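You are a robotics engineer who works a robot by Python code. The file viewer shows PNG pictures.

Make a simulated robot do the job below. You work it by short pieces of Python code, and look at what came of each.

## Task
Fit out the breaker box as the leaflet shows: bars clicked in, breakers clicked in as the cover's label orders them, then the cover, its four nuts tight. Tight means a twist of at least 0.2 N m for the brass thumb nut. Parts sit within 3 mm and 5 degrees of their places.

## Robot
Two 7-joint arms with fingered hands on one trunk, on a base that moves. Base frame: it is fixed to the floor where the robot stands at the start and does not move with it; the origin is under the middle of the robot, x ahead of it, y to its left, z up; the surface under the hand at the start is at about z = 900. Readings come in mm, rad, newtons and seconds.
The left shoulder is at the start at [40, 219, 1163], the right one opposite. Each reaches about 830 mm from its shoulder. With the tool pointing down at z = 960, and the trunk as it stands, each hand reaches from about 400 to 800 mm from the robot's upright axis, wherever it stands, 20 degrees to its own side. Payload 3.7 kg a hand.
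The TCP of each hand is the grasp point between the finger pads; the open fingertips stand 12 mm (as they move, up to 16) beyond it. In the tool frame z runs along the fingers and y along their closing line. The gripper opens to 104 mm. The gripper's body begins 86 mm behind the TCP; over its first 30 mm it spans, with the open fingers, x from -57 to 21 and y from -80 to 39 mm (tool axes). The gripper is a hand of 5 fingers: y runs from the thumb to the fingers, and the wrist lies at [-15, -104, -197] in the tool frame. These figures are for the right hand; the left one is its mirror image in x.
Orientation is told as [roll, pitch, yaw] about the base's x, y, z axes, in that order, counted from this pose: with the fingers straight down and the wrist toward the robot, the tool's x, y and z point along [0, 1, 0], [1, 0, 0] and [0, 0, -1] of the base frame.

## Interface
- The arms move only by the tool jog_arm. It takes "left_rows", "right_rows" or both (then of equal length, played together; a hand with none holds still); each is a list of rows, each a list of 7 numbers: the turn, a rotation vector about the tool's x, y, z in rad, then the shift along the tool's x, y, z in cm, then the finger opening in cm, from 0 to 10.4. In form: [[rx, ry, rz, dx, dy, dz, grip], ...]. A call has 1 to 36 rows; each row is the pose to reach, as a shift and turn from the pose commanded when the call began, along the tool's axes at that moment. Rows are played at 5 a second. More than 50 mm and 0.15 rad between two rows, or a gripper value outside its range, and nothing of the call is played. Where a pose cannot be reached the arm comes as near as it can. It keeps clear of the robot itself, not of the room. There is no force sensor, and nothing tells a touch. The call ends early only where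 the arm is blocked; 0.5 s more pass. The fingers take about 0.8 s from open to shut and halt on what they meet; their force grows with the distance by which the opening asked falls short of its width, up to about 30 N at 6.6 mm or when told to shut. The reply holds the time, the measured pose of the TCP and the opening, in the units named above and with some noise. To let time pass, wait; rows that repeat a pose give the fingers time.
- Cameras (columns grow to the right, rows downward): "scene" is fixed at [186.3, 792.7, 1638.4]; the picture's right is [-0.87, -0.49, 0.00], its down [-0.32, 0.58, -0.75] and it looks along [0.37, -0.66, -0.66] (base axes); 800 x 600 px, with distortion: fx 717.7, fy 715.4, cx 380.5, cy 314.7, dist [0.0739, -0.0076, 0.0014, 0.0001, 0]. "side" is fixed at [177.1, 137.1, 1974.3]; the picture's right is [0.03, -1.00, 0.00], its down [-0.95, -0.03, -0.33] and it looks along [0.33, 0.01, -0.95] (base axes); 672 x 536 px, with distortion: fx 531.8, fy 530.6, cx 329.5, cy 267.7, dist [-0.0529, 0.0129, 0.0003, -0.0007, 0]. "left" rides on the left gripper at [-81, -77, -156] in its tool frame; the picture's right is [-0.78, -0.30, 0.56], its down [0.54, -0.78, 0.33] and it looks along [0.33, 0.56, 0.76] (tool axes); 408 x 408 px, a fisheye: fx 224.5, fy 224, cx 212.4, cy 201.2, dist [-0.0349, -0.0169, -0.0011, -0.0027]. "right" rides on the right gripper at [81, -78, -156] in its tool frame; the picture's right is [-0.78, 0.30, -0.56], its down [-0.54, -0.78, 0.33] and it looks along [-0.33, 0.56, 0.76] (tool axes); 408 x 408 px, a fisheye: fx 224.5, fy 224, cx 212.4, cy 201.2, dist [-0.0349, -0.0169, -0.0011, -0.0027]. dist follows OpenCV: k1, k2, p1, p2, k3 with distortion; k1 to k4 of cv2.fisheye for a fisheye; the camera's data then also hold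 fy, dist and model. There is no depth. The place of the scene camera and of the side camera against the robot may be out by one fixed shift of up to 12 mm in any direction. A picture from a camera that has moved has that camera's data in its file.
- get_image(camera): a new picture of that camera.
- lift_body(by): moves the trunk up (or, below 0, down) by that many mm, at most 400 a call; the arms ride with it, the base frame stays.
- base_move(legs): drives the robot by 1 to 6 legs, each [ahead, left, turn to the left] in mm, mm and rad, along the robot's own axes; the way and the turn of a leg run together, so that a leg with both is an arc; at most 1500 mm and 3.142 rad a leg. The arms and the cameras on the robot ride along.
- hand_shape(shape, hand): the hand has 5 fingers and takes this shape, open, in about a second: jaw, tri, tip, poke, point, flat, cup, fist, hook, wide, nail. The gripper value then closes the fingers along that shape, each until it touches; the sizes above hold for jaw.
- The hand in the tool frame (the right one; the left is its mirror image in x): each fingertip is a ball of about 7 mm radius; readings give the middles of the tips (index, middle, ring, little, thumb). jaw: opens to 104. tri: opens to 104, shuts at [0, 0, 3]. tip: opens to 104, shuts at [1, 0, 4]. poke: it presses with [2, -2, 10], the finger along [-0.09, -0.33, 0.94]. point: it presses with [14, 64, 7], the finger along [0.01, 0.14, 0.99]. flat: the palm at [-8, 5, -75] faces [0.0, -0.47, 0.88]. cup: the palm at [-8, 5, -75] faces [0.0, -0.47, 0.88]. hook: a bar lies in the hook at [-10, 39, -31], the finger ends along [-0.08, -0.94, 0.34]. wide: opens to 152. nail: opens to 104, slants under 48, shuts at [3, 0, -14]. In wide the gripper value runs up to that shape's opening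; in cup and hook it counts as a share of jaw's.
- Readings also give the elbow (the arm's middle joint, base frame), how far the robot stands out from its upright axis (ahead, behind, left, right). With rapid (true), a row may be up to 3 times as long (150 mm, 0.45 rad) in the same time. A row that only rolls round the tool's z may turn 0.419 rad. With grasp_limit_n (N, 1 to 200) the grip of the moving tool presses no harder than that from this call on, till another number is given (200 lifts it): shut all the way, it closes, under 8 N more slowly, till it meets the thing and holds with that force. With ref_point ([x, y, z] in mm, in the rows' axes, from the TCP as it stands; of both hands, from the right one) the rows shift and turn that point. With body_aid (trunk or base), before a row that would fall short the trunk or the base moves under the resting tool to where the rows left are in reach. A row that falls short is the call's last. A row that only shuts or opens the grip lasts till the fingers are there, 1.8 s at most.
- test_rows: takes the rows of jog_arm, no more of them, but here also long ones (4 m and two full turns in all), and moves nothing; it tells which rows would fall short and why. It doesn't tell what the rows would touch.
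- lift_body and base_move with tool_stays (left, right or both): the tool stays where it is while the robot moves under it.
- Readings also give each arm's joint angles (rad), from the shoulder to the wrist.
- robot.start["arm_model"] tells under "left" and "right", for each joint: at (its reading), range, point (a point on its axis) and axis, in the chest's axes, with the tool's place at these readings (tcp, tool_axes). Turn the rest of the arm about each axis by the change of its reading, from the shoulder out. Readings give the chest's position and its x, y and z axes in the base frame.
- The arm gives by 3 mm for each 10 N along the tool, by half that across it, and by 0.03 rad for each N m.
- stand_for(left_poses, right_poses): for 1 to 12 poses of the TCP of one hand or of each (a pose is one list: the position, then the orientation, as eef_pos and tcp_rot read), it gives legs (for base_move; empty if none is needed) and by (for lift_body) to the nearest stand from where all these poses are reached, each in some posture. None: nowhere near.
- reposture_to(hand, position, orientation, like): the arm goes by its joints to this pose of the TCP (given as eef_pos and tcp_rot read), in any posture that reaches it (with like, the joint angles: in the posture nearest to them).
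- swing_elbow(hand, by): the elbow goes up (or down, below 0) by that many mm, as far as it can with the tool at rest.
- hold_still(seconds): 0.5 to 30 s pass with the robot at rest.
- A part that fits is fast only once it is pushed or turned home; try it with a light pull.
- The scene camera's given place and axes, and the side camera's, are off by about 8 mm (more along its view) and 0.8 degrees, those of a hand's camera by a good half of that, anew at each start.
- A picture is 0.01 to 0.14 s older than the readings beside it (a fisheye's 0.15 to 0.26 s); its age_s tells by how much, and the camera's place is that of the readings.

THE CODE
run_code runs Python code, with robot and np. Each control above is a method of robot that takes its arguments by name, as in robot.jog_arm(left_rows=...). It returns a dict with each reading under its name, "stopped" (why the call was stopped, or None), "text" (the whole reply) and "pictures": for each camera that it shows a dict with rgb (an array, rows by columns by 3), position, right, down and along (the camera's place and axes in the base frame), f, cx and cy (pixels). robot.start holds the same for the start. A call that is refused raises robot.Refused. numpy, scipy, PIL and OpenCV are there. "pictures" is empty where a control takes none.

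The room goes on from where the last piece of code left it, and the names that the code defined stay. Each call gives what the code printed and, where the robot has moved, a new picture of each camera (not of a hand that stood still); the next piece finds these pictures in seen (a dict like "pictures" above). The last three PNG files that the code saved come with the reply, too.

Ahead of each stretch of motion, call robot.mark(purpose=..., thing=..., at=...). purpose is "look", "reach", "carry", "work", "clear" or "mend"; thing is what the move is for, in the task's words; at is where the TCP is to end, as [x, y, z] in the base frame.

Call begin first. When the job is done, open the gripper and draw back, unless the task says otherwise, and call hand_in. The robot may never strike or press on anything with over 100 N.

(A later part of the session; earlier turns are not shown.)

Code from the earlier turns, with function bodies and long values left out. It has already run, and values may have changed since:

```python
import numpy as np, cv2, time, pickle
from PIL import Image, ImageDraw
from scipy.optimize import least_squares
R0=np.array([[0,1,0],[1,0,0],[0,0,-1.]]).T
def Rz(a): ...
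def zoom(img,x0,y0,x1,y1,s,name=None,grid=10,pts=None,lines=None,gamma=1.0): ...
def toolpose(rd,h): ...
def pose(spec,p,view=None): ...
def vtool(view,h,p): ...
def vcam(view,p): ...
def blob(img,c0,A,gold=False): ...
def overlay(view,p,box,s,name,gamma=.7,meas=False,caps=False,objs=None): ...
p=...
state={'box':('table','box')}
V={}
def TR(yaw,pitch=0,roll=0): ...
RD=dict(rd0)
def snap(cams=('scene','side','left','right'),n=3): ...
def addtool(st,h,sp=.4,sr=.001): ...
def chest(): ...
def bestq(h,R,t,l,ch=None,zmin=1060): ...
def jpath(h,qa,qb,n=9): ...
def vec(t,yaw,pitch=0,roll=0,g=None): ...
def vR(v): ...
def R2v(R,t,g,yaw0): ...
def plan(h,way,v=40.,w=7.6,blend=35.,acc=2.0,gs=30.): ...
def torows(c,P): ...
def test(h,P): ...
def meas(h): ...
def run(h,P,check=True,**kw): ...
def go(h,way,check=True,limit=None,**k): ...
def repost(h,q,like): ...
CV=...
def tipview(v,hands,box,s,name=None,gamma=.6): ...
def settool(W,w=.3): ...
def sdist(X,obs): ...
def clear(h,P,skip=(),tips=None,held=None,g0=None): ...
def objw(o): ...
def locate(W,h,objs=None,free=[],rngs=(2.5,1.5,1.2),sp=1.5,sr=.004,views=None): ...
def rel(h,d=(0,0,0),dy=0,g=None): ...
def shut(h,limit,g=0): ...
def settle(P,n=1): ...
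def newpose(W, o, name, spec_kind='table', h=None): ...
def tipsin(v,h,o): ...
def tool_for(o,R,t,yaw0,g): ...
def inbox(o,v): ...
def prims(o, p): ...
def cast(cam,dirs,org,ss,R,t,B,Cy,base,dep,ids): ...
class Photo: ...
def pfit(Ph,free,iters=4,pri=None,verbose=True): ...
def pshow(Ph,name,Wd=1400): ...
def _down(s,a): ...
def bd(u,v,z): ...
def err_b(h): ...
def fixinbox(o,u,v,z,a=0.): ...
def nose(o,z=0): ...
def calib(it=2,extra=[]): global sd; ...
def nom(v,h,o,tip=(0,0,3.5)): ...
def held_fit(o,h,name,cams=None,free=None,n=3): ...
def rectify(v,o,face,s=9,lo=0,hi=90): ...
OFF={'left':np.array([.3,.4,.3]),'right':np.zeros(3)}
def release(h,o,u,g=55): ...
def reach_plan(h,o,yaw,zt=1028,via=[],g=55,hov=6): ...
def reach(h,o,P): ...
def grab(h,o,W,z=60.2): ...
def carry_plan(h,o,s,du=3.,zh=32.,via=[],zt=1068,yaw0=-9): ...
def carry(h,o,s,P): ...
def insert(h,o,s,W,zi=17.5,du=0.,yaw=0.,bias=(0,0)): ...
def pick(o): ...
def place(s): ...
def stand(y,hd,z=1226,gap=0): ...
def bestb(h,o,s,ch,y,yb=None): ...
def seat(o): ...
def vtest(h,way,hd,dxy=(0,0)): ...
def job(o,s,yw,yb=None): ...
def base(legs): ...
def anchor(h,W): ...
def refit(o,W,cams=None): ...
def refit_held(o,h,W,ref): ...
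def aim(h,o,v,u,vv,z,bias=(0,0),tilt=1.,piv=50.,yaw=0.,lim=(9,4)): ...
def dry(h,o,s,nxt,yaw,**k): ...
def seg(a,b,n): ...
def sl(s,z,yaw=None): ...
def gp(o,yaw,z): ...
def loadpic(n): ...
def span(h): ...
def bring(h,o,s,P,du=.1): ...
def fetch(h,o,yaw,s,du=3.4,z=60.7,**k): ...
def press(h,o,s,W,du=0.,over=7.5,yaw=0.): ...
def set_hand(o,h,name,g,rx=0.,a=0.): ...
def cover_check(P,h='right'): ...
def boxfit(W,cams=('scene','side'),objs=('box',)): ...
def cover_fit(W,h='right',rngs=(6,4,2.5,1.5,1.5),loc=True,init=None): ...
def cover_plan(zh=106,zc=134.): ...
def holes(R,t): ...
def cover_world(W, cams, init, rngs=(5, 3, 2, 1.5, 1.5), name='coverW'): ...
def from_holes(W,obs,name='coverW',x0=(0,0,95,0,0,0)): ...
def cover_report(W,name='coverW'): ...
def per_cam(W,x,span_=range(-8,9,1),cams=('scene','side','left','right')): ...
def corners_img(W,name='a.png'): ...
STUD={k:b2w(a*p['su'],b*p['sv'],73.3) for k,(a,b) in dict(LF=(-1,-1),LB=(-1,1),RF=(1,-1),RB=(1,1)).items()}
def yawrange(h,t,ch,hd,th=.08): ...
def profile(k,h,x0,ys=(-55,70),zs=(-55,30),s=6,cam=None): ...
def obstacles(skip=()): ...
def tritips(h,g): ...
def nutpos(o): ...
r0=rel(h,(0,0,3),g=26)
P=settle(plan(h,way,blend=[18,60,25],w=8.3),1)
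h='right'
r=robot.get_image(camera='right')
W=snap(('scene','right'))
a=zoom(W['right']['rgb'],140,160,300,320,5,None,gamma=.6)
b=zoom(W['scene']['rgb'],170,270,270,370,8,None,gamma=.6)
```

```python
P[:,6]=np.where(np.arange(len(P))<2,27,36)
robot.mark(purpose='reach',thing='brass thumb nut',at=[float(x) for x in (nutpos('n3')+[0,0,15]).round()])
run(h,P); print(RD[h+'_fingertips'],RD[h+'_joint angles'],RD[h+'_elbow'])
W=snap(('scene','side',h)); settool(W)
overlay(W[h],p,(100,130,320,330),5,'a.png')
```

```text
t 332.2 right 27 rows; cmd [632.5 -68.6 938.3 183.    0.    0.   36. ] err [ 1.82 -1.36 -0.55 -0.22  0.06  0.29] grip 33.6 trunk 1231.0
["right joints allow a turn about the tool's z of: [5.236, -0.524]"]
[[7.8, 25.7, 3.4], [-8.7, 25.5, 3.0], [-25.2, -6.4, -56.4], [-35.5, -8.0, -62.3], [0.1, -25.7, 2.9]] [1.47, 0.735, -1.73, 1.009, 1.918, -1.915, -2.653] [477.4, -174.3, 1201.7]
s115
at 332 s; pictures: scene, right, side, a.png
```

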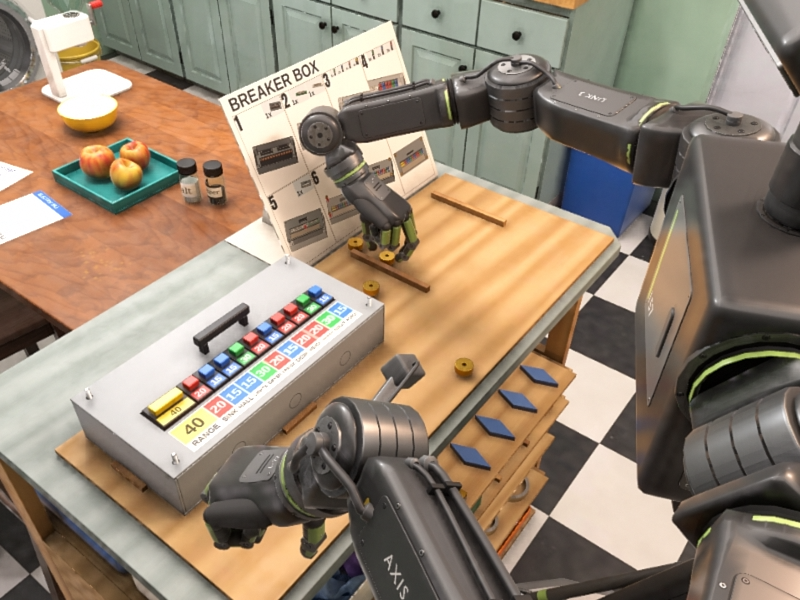

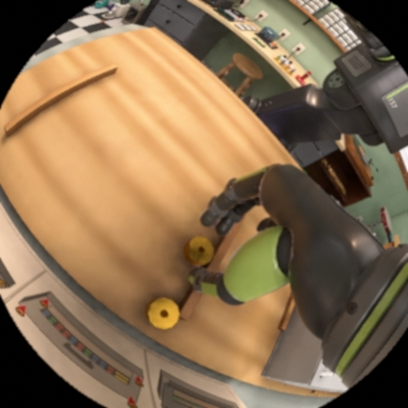

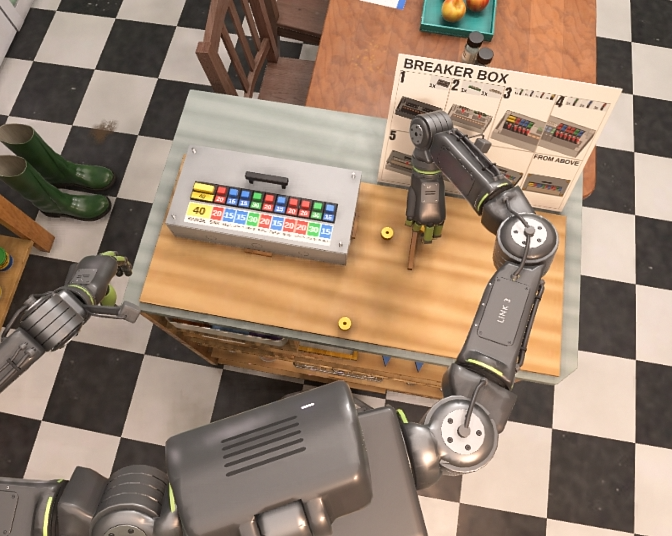

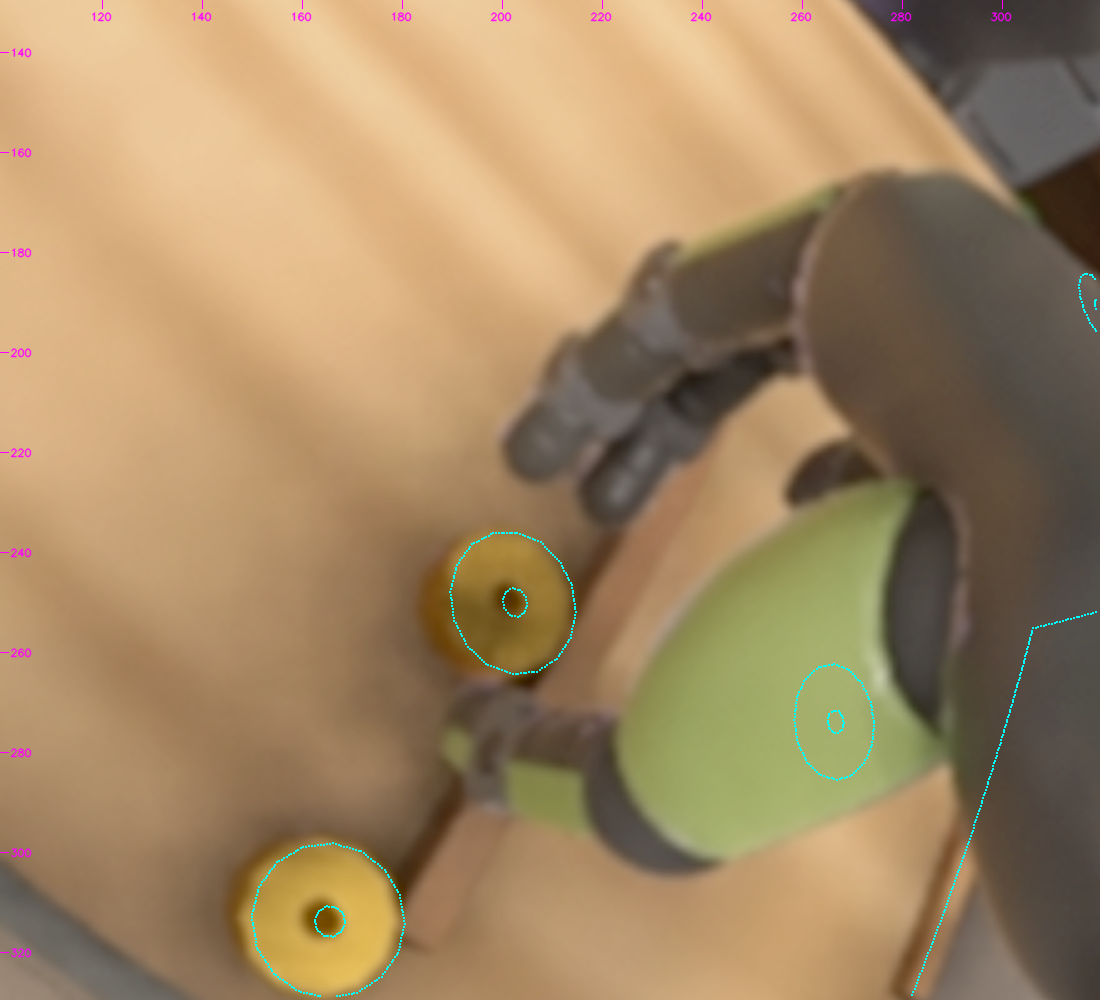

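```python
a=locate(W,h,objs=('n3','n4','n2','n1','box','cover'))
Rt,tt=vtool(W[h],h,p)
for o in('n3','n4'): print(o,Rt.T@(nutpos(o)-tt), {k:len(v) for k,v in W[h]['M'].get(o,{}).items()})
overlay(W[h],p,(130,200,260,340),7,'a.png')
zoom(W[h]['rgb'],0,270,220,408,5,'b.png')
```

```text
N 50 e 0.42 actual-cmd [ 1.47 -0.44  0.12 -0.15 -0.07  0.33] actual-read [-0.34  0.92  0.67  0.06 -0.13  0.04] sd [0.16 0.26 0.51]
n3 [-0.63  0.21 30.82] {'i': 11, 't': 11, 'q': 11, 'n': 11, 'w': 11, 'di': 1, 'dq': 1}
n4 [ 10.28 -65.79  30.8 ] {'i': 16, 't': 16, 'q': 16, 'n': 16, 'w': 16, 'di': 1, 'dq': 1}
at 332 s; pictures: a.png, b.png
```

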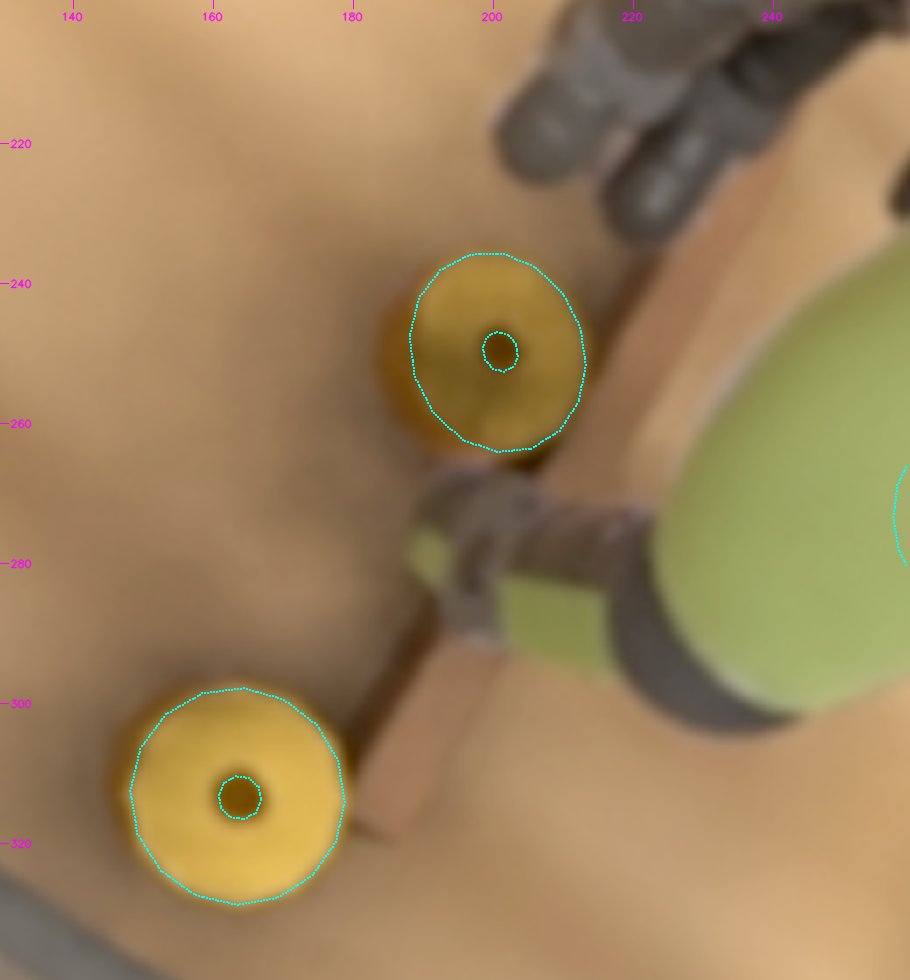

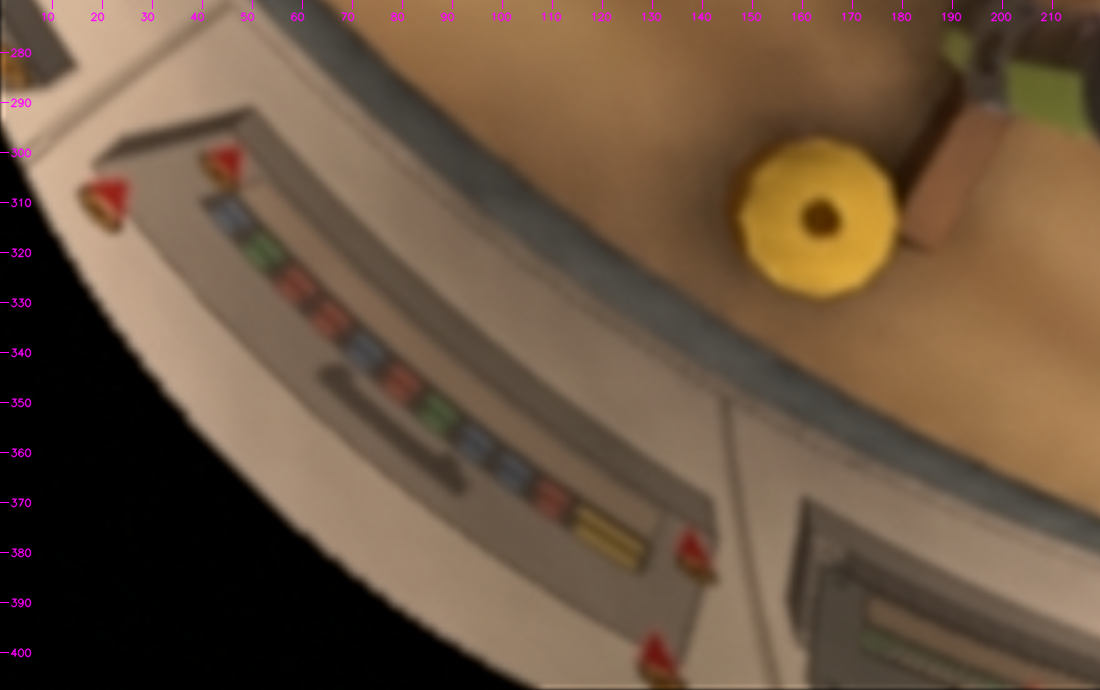

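```python
def nut_down(h,o,W,z=15.,xy=(0,0)):
    Rt,tt=vtool(W[h],h,p); x=Rt.T@(nutpos(o)-tt); d=Rt@(x-[xy[0]*(1 if h=='right' else -1),xy[1],z]); print('nut in tool',x.round(2),'move',d.round(2))
    assert np.linalg.norm(d[:2])<6 and abs(d[2])<25
    q=rel(h,d); q1=rel(h,[d[0],d[1],d[2]*.3])
    run(h,plan(h,[q1,q],v=9,blend=2),check=False)
def nut_hand(o,h,name,z=15.):
    p.update({name+'.x':0.,name+'.y':0.,name+'.z':-z,name+'.a':0.,name+'.rx':0.,name+'.ry':0.}); state[o]=('hand',name,h)
nut_down(h,'n3',W,xy=(-.3,0))
print(RD[h+'_fingertips'])
shut(h,15); print('span',span(h))
nut_hand('n3',h,'n3H0')
W=snap(('scene',h)); settool(W)
overlay(W[h],p,(150,190,260,300),8,'a.png')
```

```text
nut in tool [-0.63  0.21 30.82] move [ -0.24   0.23 -15.82]
t 333.4 right 4 rows; cmd [632.2 -68.4 922.5 183.    0.    0.   36. ] err [ 0.66  0.72  0.27 -0.22  0.06  0.29] grip 33.6 trunk 1231.0
["right joints allow a turn about the tool's z of: [5.236, -0.524]"]
[[7.8, 25.7, 3.4], [-8.7, 25.5, 3.0], [-25.2, -6.4, -56.4], [-35.5, -8.0, -62.3], [0.1, -25.7, 2.9]]
t 334.5 right 1 rows; cmd [632.2 -68.4 922.5 183.    0.    0.    0. ] err [ 1.06  0.82  0.57 -0.22  0.06  0.29] grip 15.6 trunk 1231.0
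["right joints allow a turn about the tool's z of: [5.236, -0.524]"]
[[8.9, 14.8, 4.4], [-9.3, 15.1, 3.2], [-24.4, -6.5, -56.9], [-36.2, -8.1, -63.6], [-1.1, -19.3, 3.9]]
span 34.25
s116
at 334 s; pictures: scene, right, side, a.png
```

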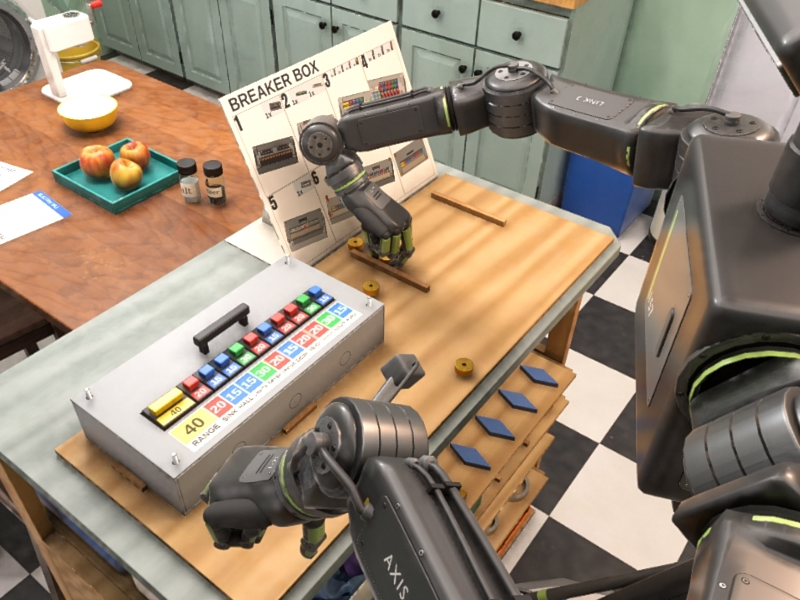

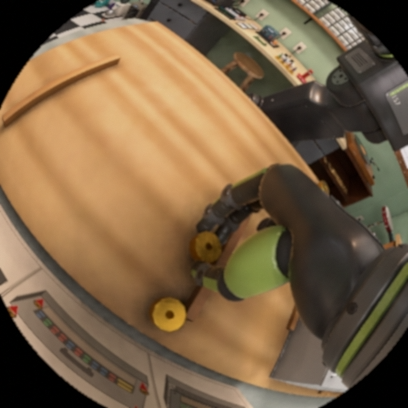

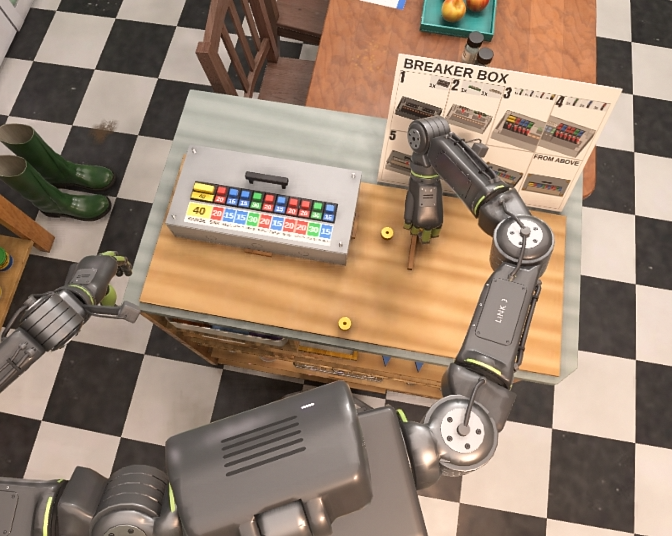

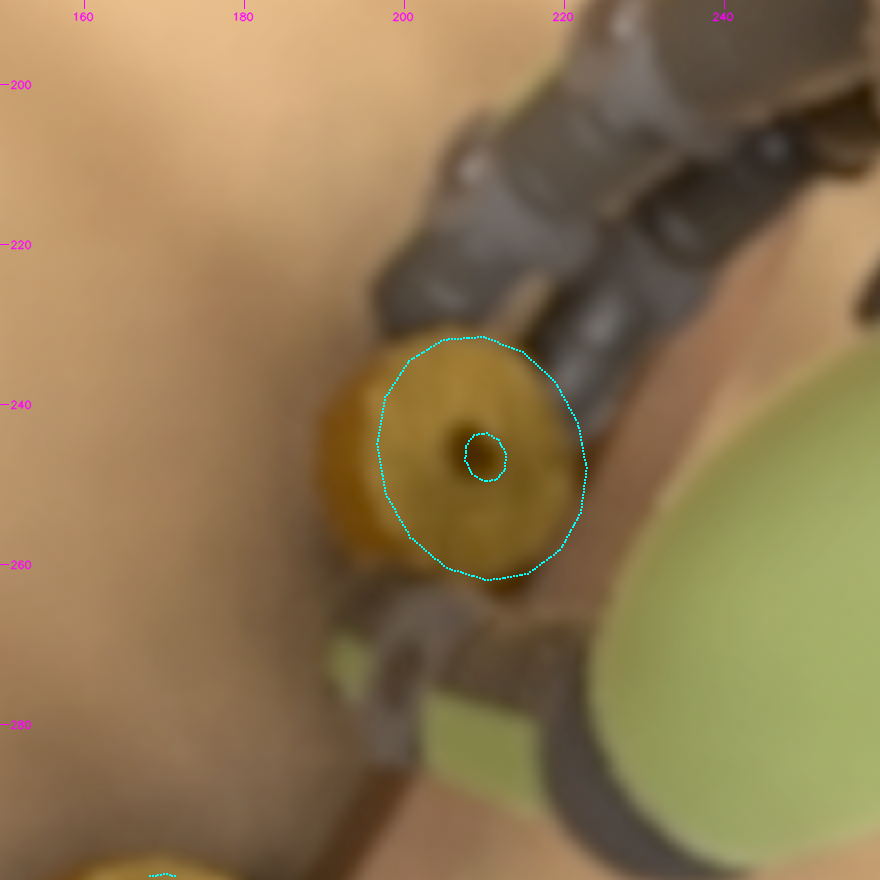

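```python
a=locate(W,h,objs=('n4','n2','n1','box','cover'))
v=W[h]; cam=vcam(v,p); Rt,tt=vtool(v,h,p)
def holepx(v,X,r=2.8,R=np.eye(3)):
    cam=vcam(v,p); ring=X+np.array([[1,0,0],[0,1,0],[-1,0,0],[0,-1,0]])@R.T*r; u=cam.proj(ring); A=np.stack([u[0]-u[2],u[1]-u[3]],1)/2
    c=cam.proj(X)
    for it in range(3):
        c1=blob(v['img'],c,A)
        if c1 is None:
            g=cv2.GaussianBlur(v['img'].mean(2),(0,0),1.2); x,y=np.round(c).astype(int); s_=g[y-5:y+6,x-5:x+6]; j=np.unravel_index(s_.argmin(),s_.shape); c1=np.array([x-5+j[1],y-5+j[0]],float)
        c=c1
    return c
def onplane(cam,uv,z):
    d=cam.ray(np.array([uv],float))[0]; return cam.pos+d*(z-cam.pos[2])/d[2]
c=holepx(v,nutpos('n3')+[0,0,15.1]); X=onplane(cam,c,p['z0']+15.1); print(c,X,nutpos('n3'),'in tool',Rt.T@(X-[0,0,15.1]-tt))
x=Rt.T@(X-[0,0,15.1]-tt)
Rh=R0.T@Rz(-np.pi/2); xh=Rh.T@x; print(xh)
p['n3H0.x'],p['n3H0.y'],p['n3H0.z']=xh
ph=Photo(v,['n3'],p,capscale=.9); pfit([ph],['n3H0.'+k for k in('x','y','rx','ry')],iters=6); pshow([ph],'a.png',1200)
```

```text
N 32 e 0.37 actual-cmd [ 1.88  1.63  0.24 -0.28  0.04  0.2 ] actual-read [ 0.82  0.81 -0.34 -0.06 -0.01 -0.09] sd [0.13 0.41 0.74]
[208.66 246.83] [635.02 -67.94 922.75] [633.68 -68.64 907.65] in tool [ 1.15 -0.83 15.12]
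[ -1.15  -0.83 -15.12]
pfit it 5 last 0.34 [('right', 635, 4.2)] x=-1.53(0.40) y=-0.27(0.36) rx=1.82(1.24) ry=-0.15(1.31)
at 334 s; pictures: a.png
```

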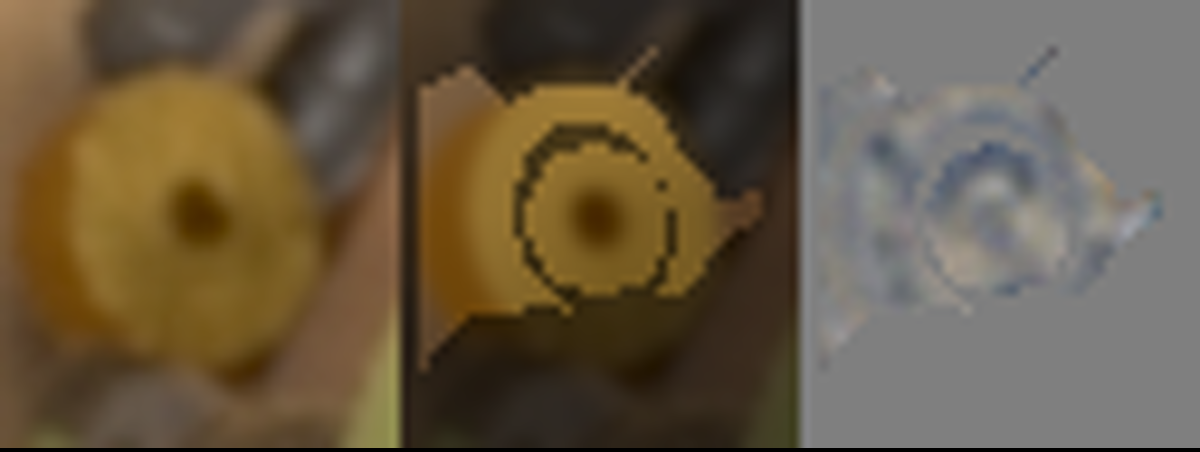

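```python
p['n3H0.x'],p['n3H0.y'],p['n3H0.z']=xh; p['n3H0.rx']=p['n3H0.ry']=0.
STOP=p['z0']+p['H']+p['sh']; print(STOP)
def over(h,o,k,yaw,dz):
    # command that puts the held nut's base dz above the stud top
    R=TR(yaw); Rh,th=pose(state[o],p,dict(tool={h:(R,np.zeros(3))},st='x'))
    return vec(np.array([STUD[k][0],STUD[k][1],STOP+dz])-th-OFF[h],yaw,0,0)
OFF[h]=np.array([1.2,.5,.2])
c=CV[h].copy(); L=np.array([rel(h,(0,0,z)) for z in(4,12,22)])
qh=over(h,'n3','RF',200,18); CV[h]=L[-1].copy()
P=settle(plan(h,[vec([c[0]-8,c[1]+20,975],186),vec([585,60,1040],196),vec([qh[0],qh[1],1038],200),qh],v=30,blend=[20,40,8]),1); CV[h]=c
clear(h,np.vstack([L,P]),held='n3'); print(test(h,np.vstack([L,P])))
robot.mark(purpose='carry',thing='brass thumb nut',at=[float(x) for x in (STUD['RF']+[0,0,29]).round()])
run(h,L,check=False); print(span(h)); assert span(h)>30
run(h,P); print(span(h),RD[h+'_fingertips'],RD[h+'_joint angles'],RD[h+'_elbow'])
W=snap(('scene','side',h)); settool(W)
a=locate(W,h,objs=('box','cover','B4','R4','G2','B3','B2','R3'))
overlay(W[h],p,(150,190,260,300),8,'a.png')
```

```text
995.6471772285778
clear(14 rows): thumb3-rail 2.5@0, mid3-rail 3.1@0, HELD-rail 3.5@0, HELD-board 3.8@0, idx3-board 7.3@0
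every row is in reach
t 335.6 right 3 rows; cmd [632.2 -68.4 944.5 183.    0.    0.    0. ] err [ 1.66  0.82  0.57 -0.22  0.11  0.29] grip 15.6 trunk 1231.0
["right joints allow a turn about the tool's z of: [5.236, -0.524]"]
32.45
t 338.5 right 11 rows; cmd [ 561.6  116.1 1028.6  200.     0.     0.     0. ] err [-1.11 -0.46 -1.17 -0.03 -0.17 -0.06] grip 15.6 trunk 1229.8
["right joints allow a turn about the tool's z of: [2.269, -0.873]"]
32.45 [[8.9, 14.8, 4.4], [-9.0, 15.1, 2.6], [-25.2, -4.9, -65.3], [-37.1, -5.4, -70.1], [-0.8, -17.5, 3.5]] [1.735, 0.436, -1.864, 1.325, 2.217, -1.869, -2.37] [499.7, -83.0, 1274.8]
s117
N 96 e 0.40 actual-cmd [-1.85 -2.92  0.96  0.   -0.26  0.03] actual-read [-0.74 -2.46  2.13  0.03 -0.09  0.09] sd [0.53 0.42 0.55]
at 339 s; pictures: scene, right, side, a.png
```

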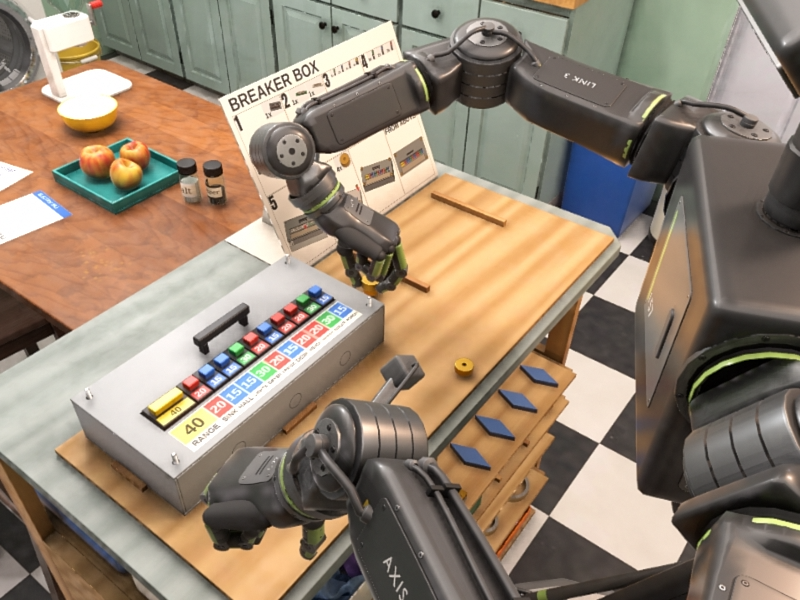

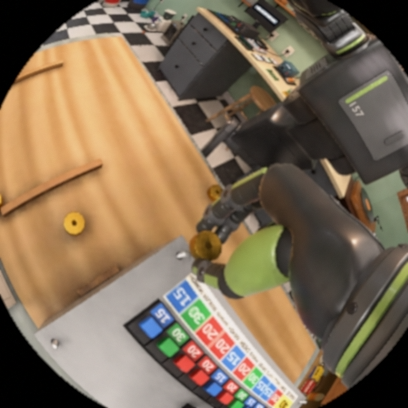

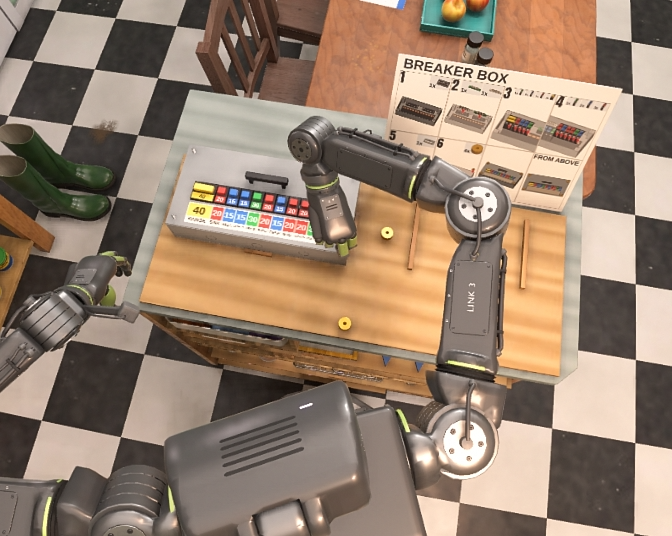

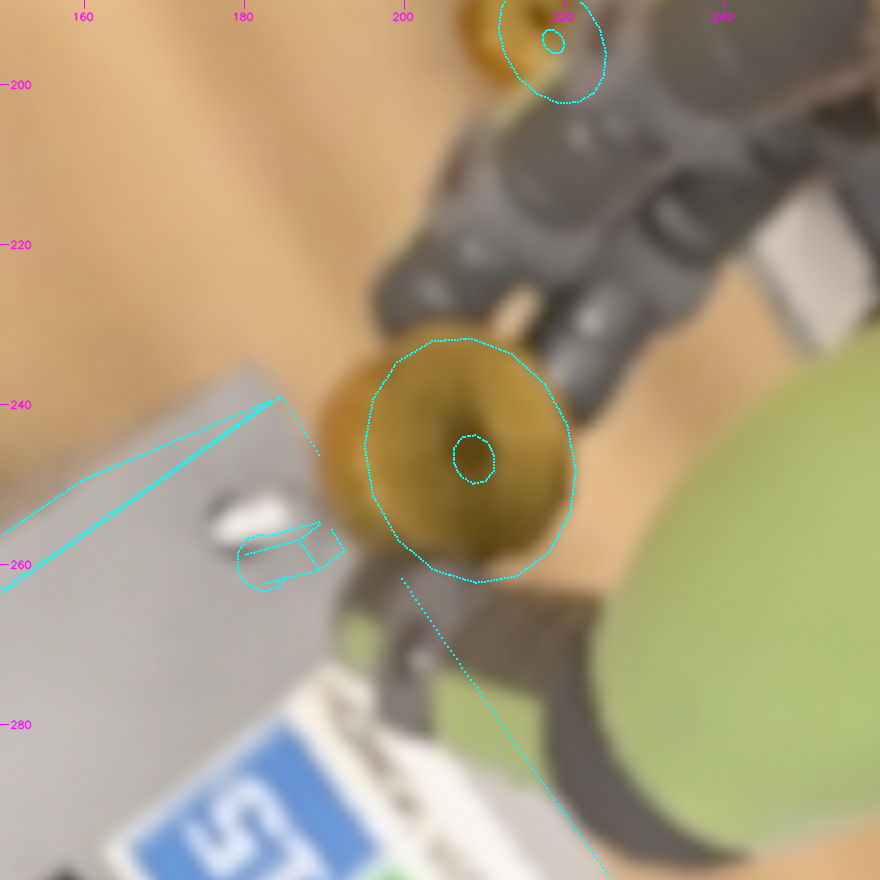

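```python
W=snap(('scene','side',h),n=8); settool(W)
a=zoom(V['s116right']['rgb'],170,215,240,295,9,None,gamma=.6); b=zoom(W[h]['rgb'],170,215,240,295,9,None,gamma=.8)
Image.fromarray(np.hstack([a,b])).save('a.png')
overlay(W[h],p,(20,170,320,408),4,'b.png')
overlay(W['scene'],p,(335,240,415,320),11,'c.png')
print(W[h]['tool'][h][1],toolpose(RD,h)[1])
```

```text
s118
[ 560.45  115.4  1027.47] [ 560.5  115.6 1027.4]
at 339 s; pictures: a.png, b.png, c.png
```

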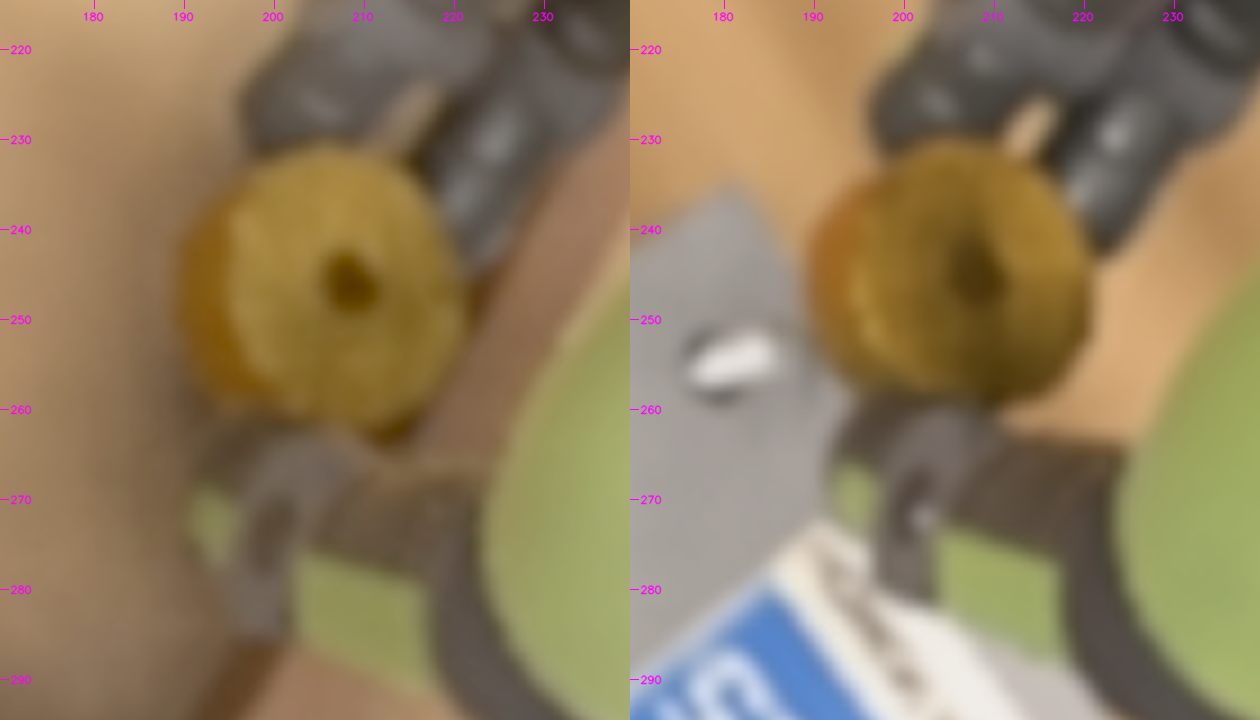

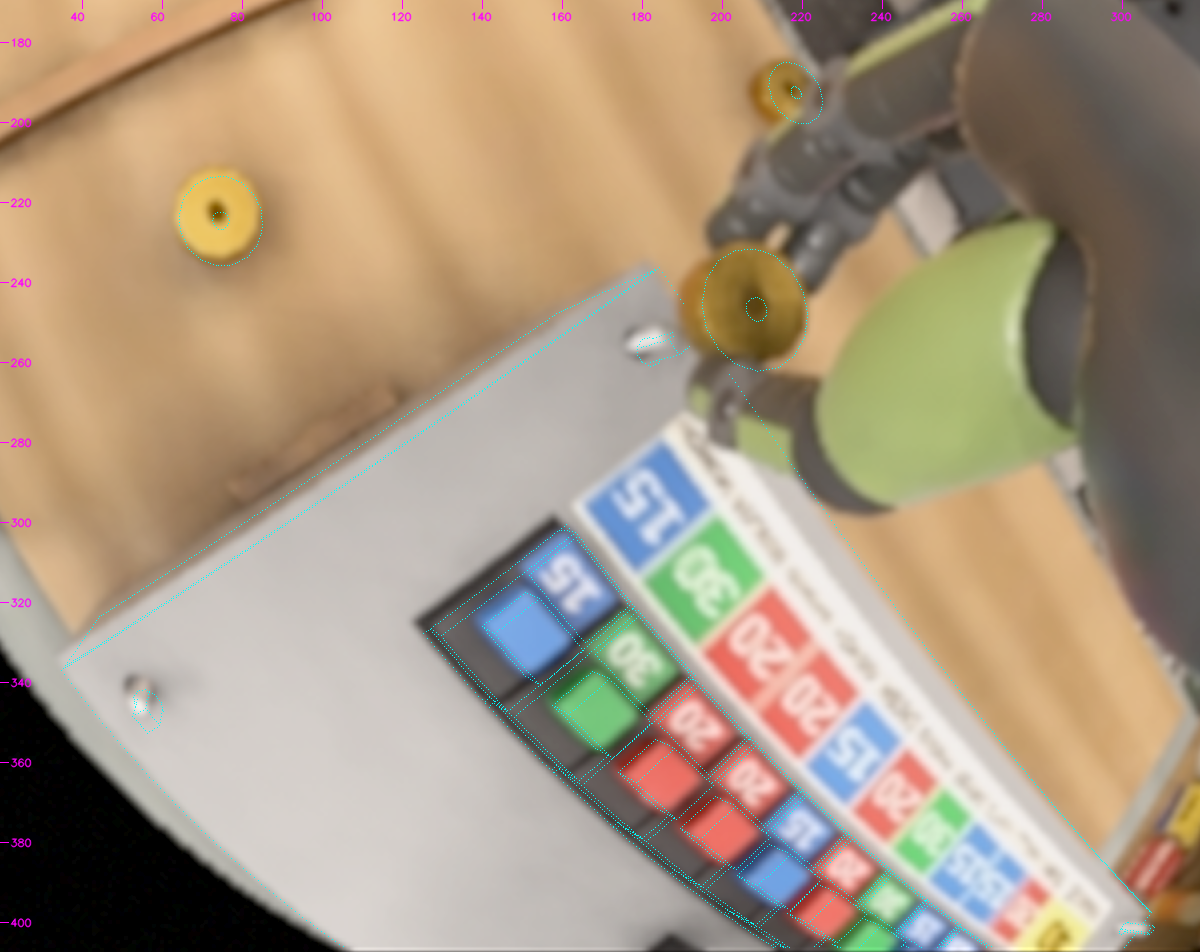

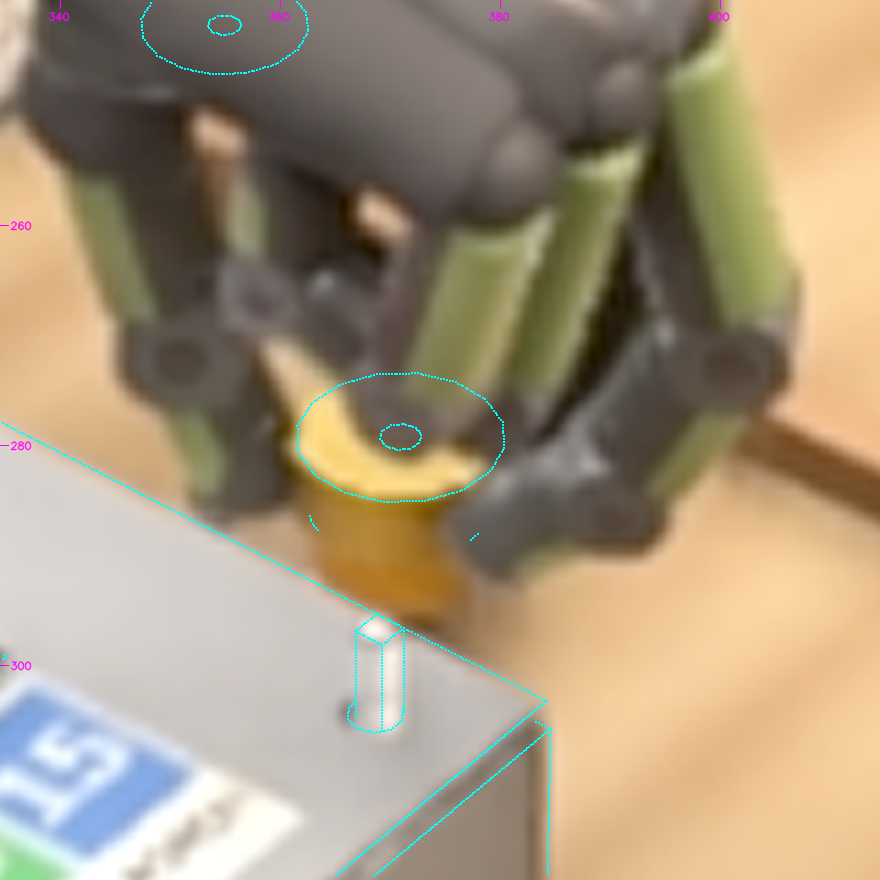

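```python
v=W[h]
def ptfit(v,h,pts,sp=2.,sr=.004,sg=.5):
    ks=addtool(v['st'],h,sp,sr)
    def f(x):
        for k,a in zip(ks,x): p[k]=a
        cam=vcam(v,p); return np.r_[np.concatenate([(cam.proj(np.array(X,float))-uv)/sg for X,uv in pts]),x[:3]/sp,x[3:]/sr]
    s_=least_squares(f,np.zeros(6),x_scale=[1,1,1,.003,.003,.003]); r=f(s_.x); print(s_.x[:3].round(2),np.degrees(s_.x[3:]).round(2),(r[:-6]*sg).round(2))
c2=holepx(v,nutpos('n2')+[0,0,15.1]); print(c2)
top=lambda k:np.array([STUD[k][0],STUD[k][1],STOP])
ptfit(v,h,[(nutpos('n2')+[0,0,15.1],c2),(top('RF'),(183.8,253.6)),(top('RB'),(54,346)),(nutpos('n1')+[0,0,15.1],(217,191))])
a=locate(W,h,objs=('cover','n2','n1','B4','R4','G2','B3','B2','R3','R2','R1','G1'),rngs=(1.5,1.2,1.2),sp=2.)
overlay(W[h],p,(20,170,320,408),4,'b.png')
overlay(W[h],p,(165,215,235,285),12,'a.png')
```

```text
[ 73.77 222.49]
[-0.49  3.2   3.75] [ 0.12 -0.42 -0.07] [-0.61  0.63  1.54 -0.31 -0.47 -0.33 -0.7   0.47]
N 130 e 0.33 actual-cmd [-0.74  2.36  0.64  0.06 -0.21 -0.09] actual-read [ 0.37  2.83  1.81  0.09 -0.04 -0.03] sd [0.28 0.13 0.27]
at 339 s; pictures: b.png, a.png
```

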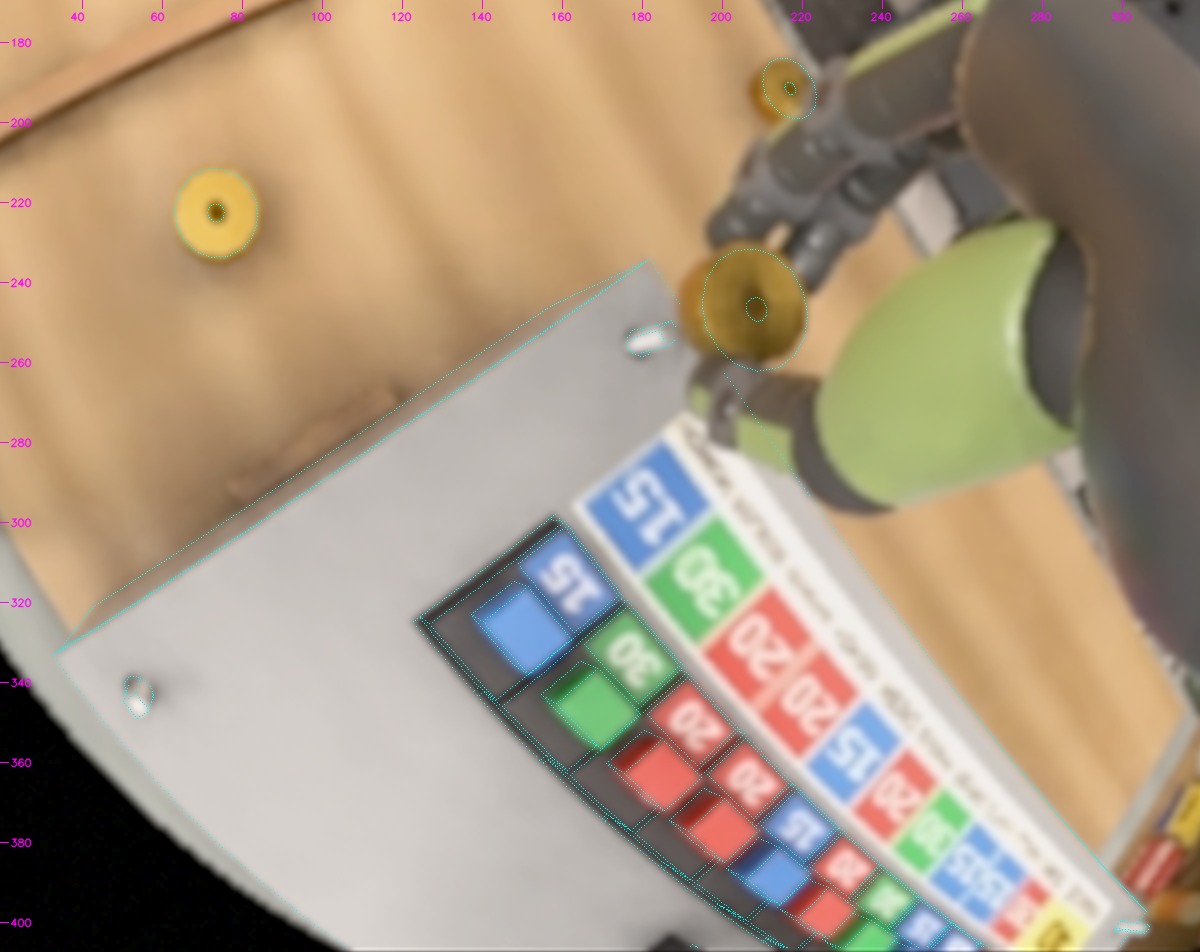

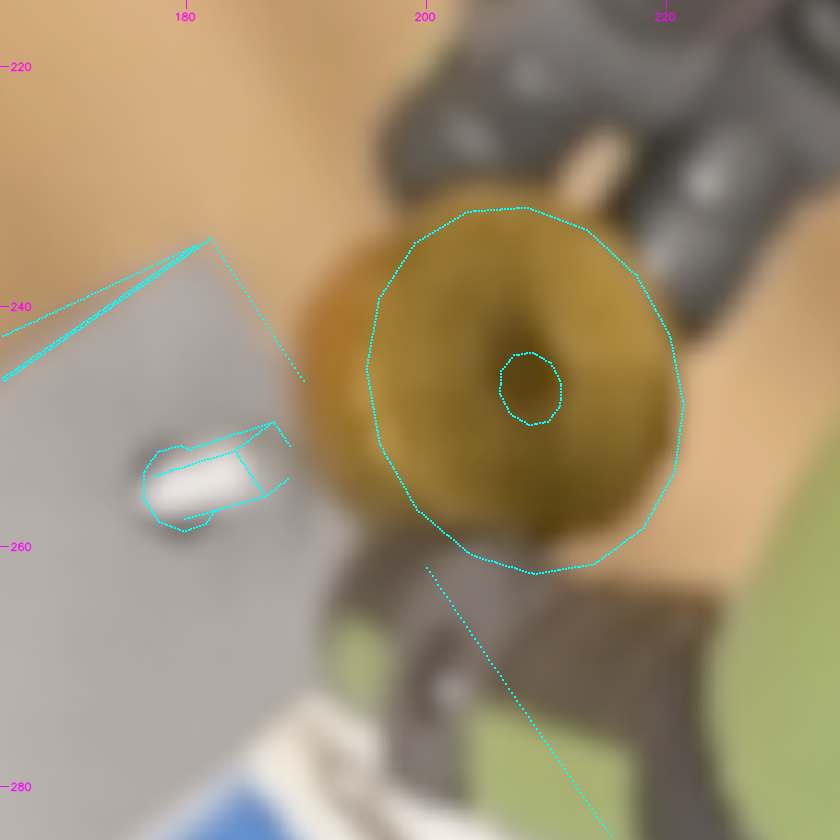

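```python
def nutmask(xx,yy,rgb):
    r,g,b=[rgb[...,i].astype(float) for i in range(3)]
    finger=(r-b<22)&(r<150)   # dark grey fingers
    finger|=(g>r+4)
    return ~(cv2.dilate(finger.astype(np.uint8),np.ones((3,3),np.uint8))>0)
def nutfit(W,h,o,name,cams,free=('x','y','z','rx','ry'),zs=.7,rs=3.,show='a.png',it=8,cs=.75):
    old=state[o][1]
    for k in('x','y','z','a','rx','ry'): p[name+'.'+k]=p.get(old+'.'+k,0.)
    state[o]=('hand',name,h)
    for v in W.values(): v['state']=dict(v['state']); v['state'][o]=state[o]
    pri={name+'.z':(p[old+'.z'],zs),name+'.rx':(0,np.radians(rs)),name+'.ry':(0,np.radians(rs))}
    Ph=[Photo(W[c],[o],p,capscale=cs,mask=nutmask if c==h else None) for c in cams]
    pfit(Ph,[name+'.'+k for k in free],iters=it,pri=pri); pshow(Ph,show,1100); return Ph
def nut_vs(W,h,o,k):
    R,t=pose(state[o],p,W[h]); d=t-top(k); print(o,'base - stud top',d.round(2),'tilt',np.degrees(R[:2,2]).round(1)); return d,R
Ph=nutfit(W,h,'n3','n3H1',(h,)); nut_vs(W,h,'n3','RF')
overlay(W[h],p,(175,220,235,275),14,'b.png')
overlay(W['scene'],p,(350,265,390,310),18,'c.png')
```

```text
pfit it 7 last 0.60 [('right', 628, 12.3)] x=-1.56(0.42) y=0.29(0.69) z=-14.69(0.54) rx=0.48(1.90) ry=-3.04(1.14)
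n3 base - stud top [-2.91  1.09 18.87] tilt [ 1.7 -2.7]
at 339 s; pictures: a.png, b.png, c.png
```

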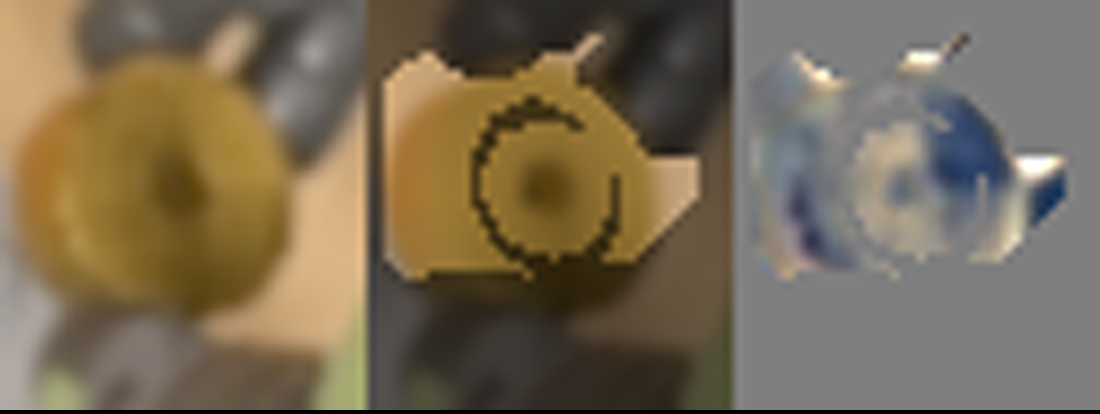

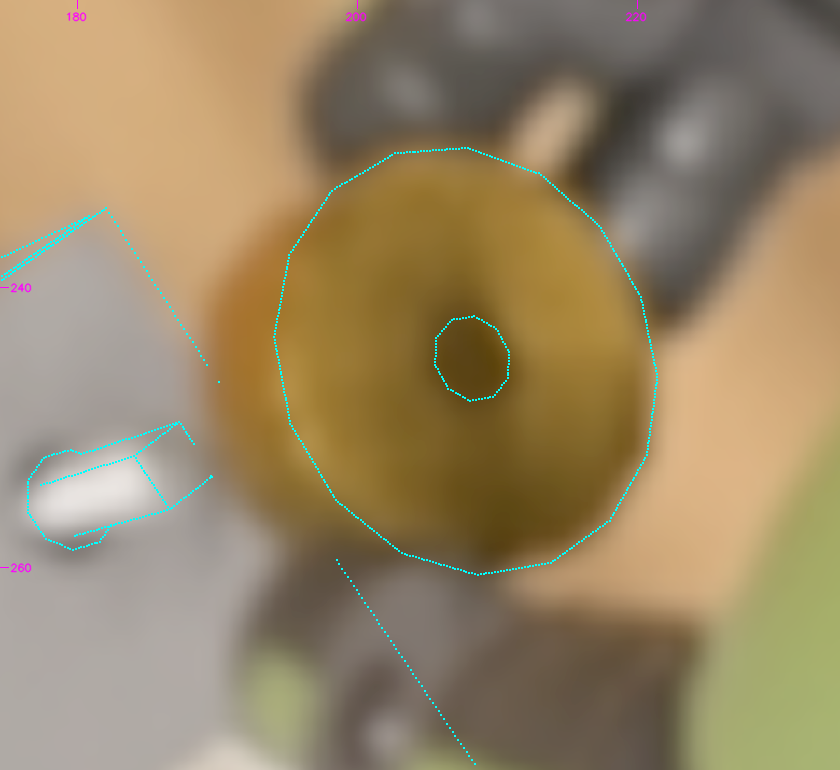

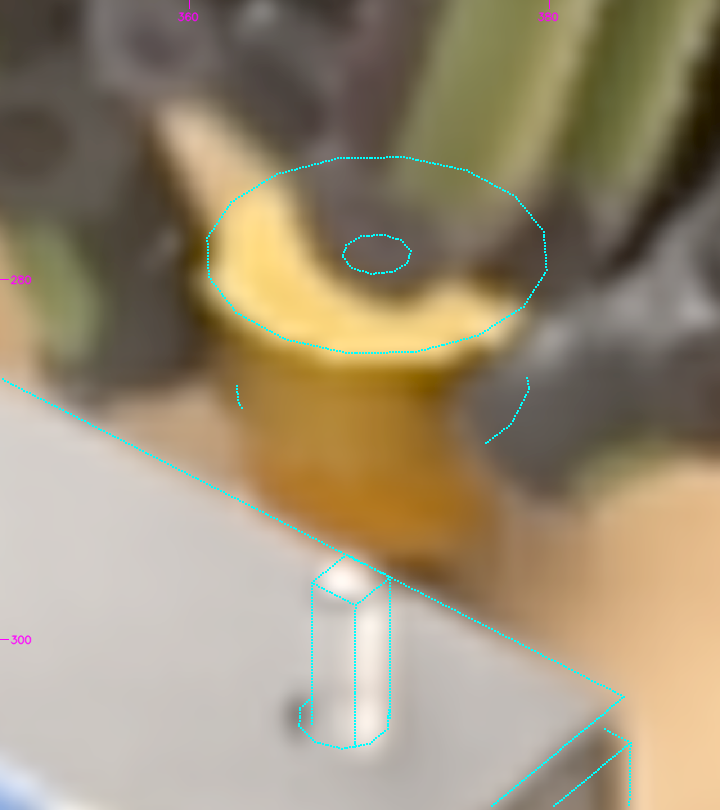

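```python
p['n3H1.rx']=p['n3H1.ry']=0.; p['n3H1.z']=-15.3
Ph=nutfit(W,h,'n3','n3H2',(h,),free=('x','y')); d,R=nut_vs(W,h,'n3','RF')
q=rel(h,-d+[0,0,2.5]); q1=rel(h,[-d[0],-d[1],-7])
run(h,settle(plan(h,[q1,q],v=9,blend=3),1),check=False)
W=snap(('scene',h),n=6); settool(W)
COV=('cover','n2','n1','n4','B4','R4','G2','B3','B2','R3','R2','R1','G1','B1','Y')
def loc(W,h,init=None,rngs=(2.,1.5,1.2,1.2)):
    v=W[h]; ks=addtool(v['st'],h,2.,.004)
    if init is not None:
        d=CV[h][:3]+init-v['tool'][h][1]
        for k,a in zip(ks[:3],d): p[k]=a
    objs=tuple(o for o in COV if state[o][0]!='hand' and o!=CUR[0])
    locate(W,h,objs=objs,rngs=rngs,sp=2.5)
    return vtool(v,h,p)[1]-CV[h][:3]
CUR=['n3']
E=loc(W,h,np.array([-.74,2.36,.64]))
Ph=nutfit(W,h,'n3','n3H3',(h,),free=('x','y')); d,R=nut_vs(W,h,'n3','RF')
overlay(W[h],p,(165,215,235,285),12,'b.png')
overlay(W['scene'],p,(350,270,390,315),18,'c.png')
```

```text
pfit it 7 last 0.03 [('right', 673, 11.7)] x=-1.88(0.25) y=0.27(0.31)
n3 base - stud top [-2.78  0.8  18.26] tilt [ 0.2 -0. ]
t 339.8 right 5 rows; cmd [ 564.4  115.3 1012.8  200.     0.     0.     0. ] err [-0.19  0.14 -1.51 -0.03 -0.17 -0.06] grip 15.9 trunk 1229.8
["right joints allow a turn about the tool's z of: [2.269, -0.873]"]
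s119
N 162 e 0.47 actual-cmd [ 0.15  1.89 -0.71  0.16 -0.3  -0.06] actual-read [ 0.34  1.75  0.79  0.19 -0.13  0.  ] sd [0.26 0.1  0.25]
pfit it 7 last 0.14 [('right', 676, 10.4)] x=-2.02(0.21) y=0.48(0.28)
n3 base - stud top [ 0.73 -0.7   1.15] tilt [0.3 0.1]
at 340 s; pictures: scene, right, side, a.png, b.png, c.png
```

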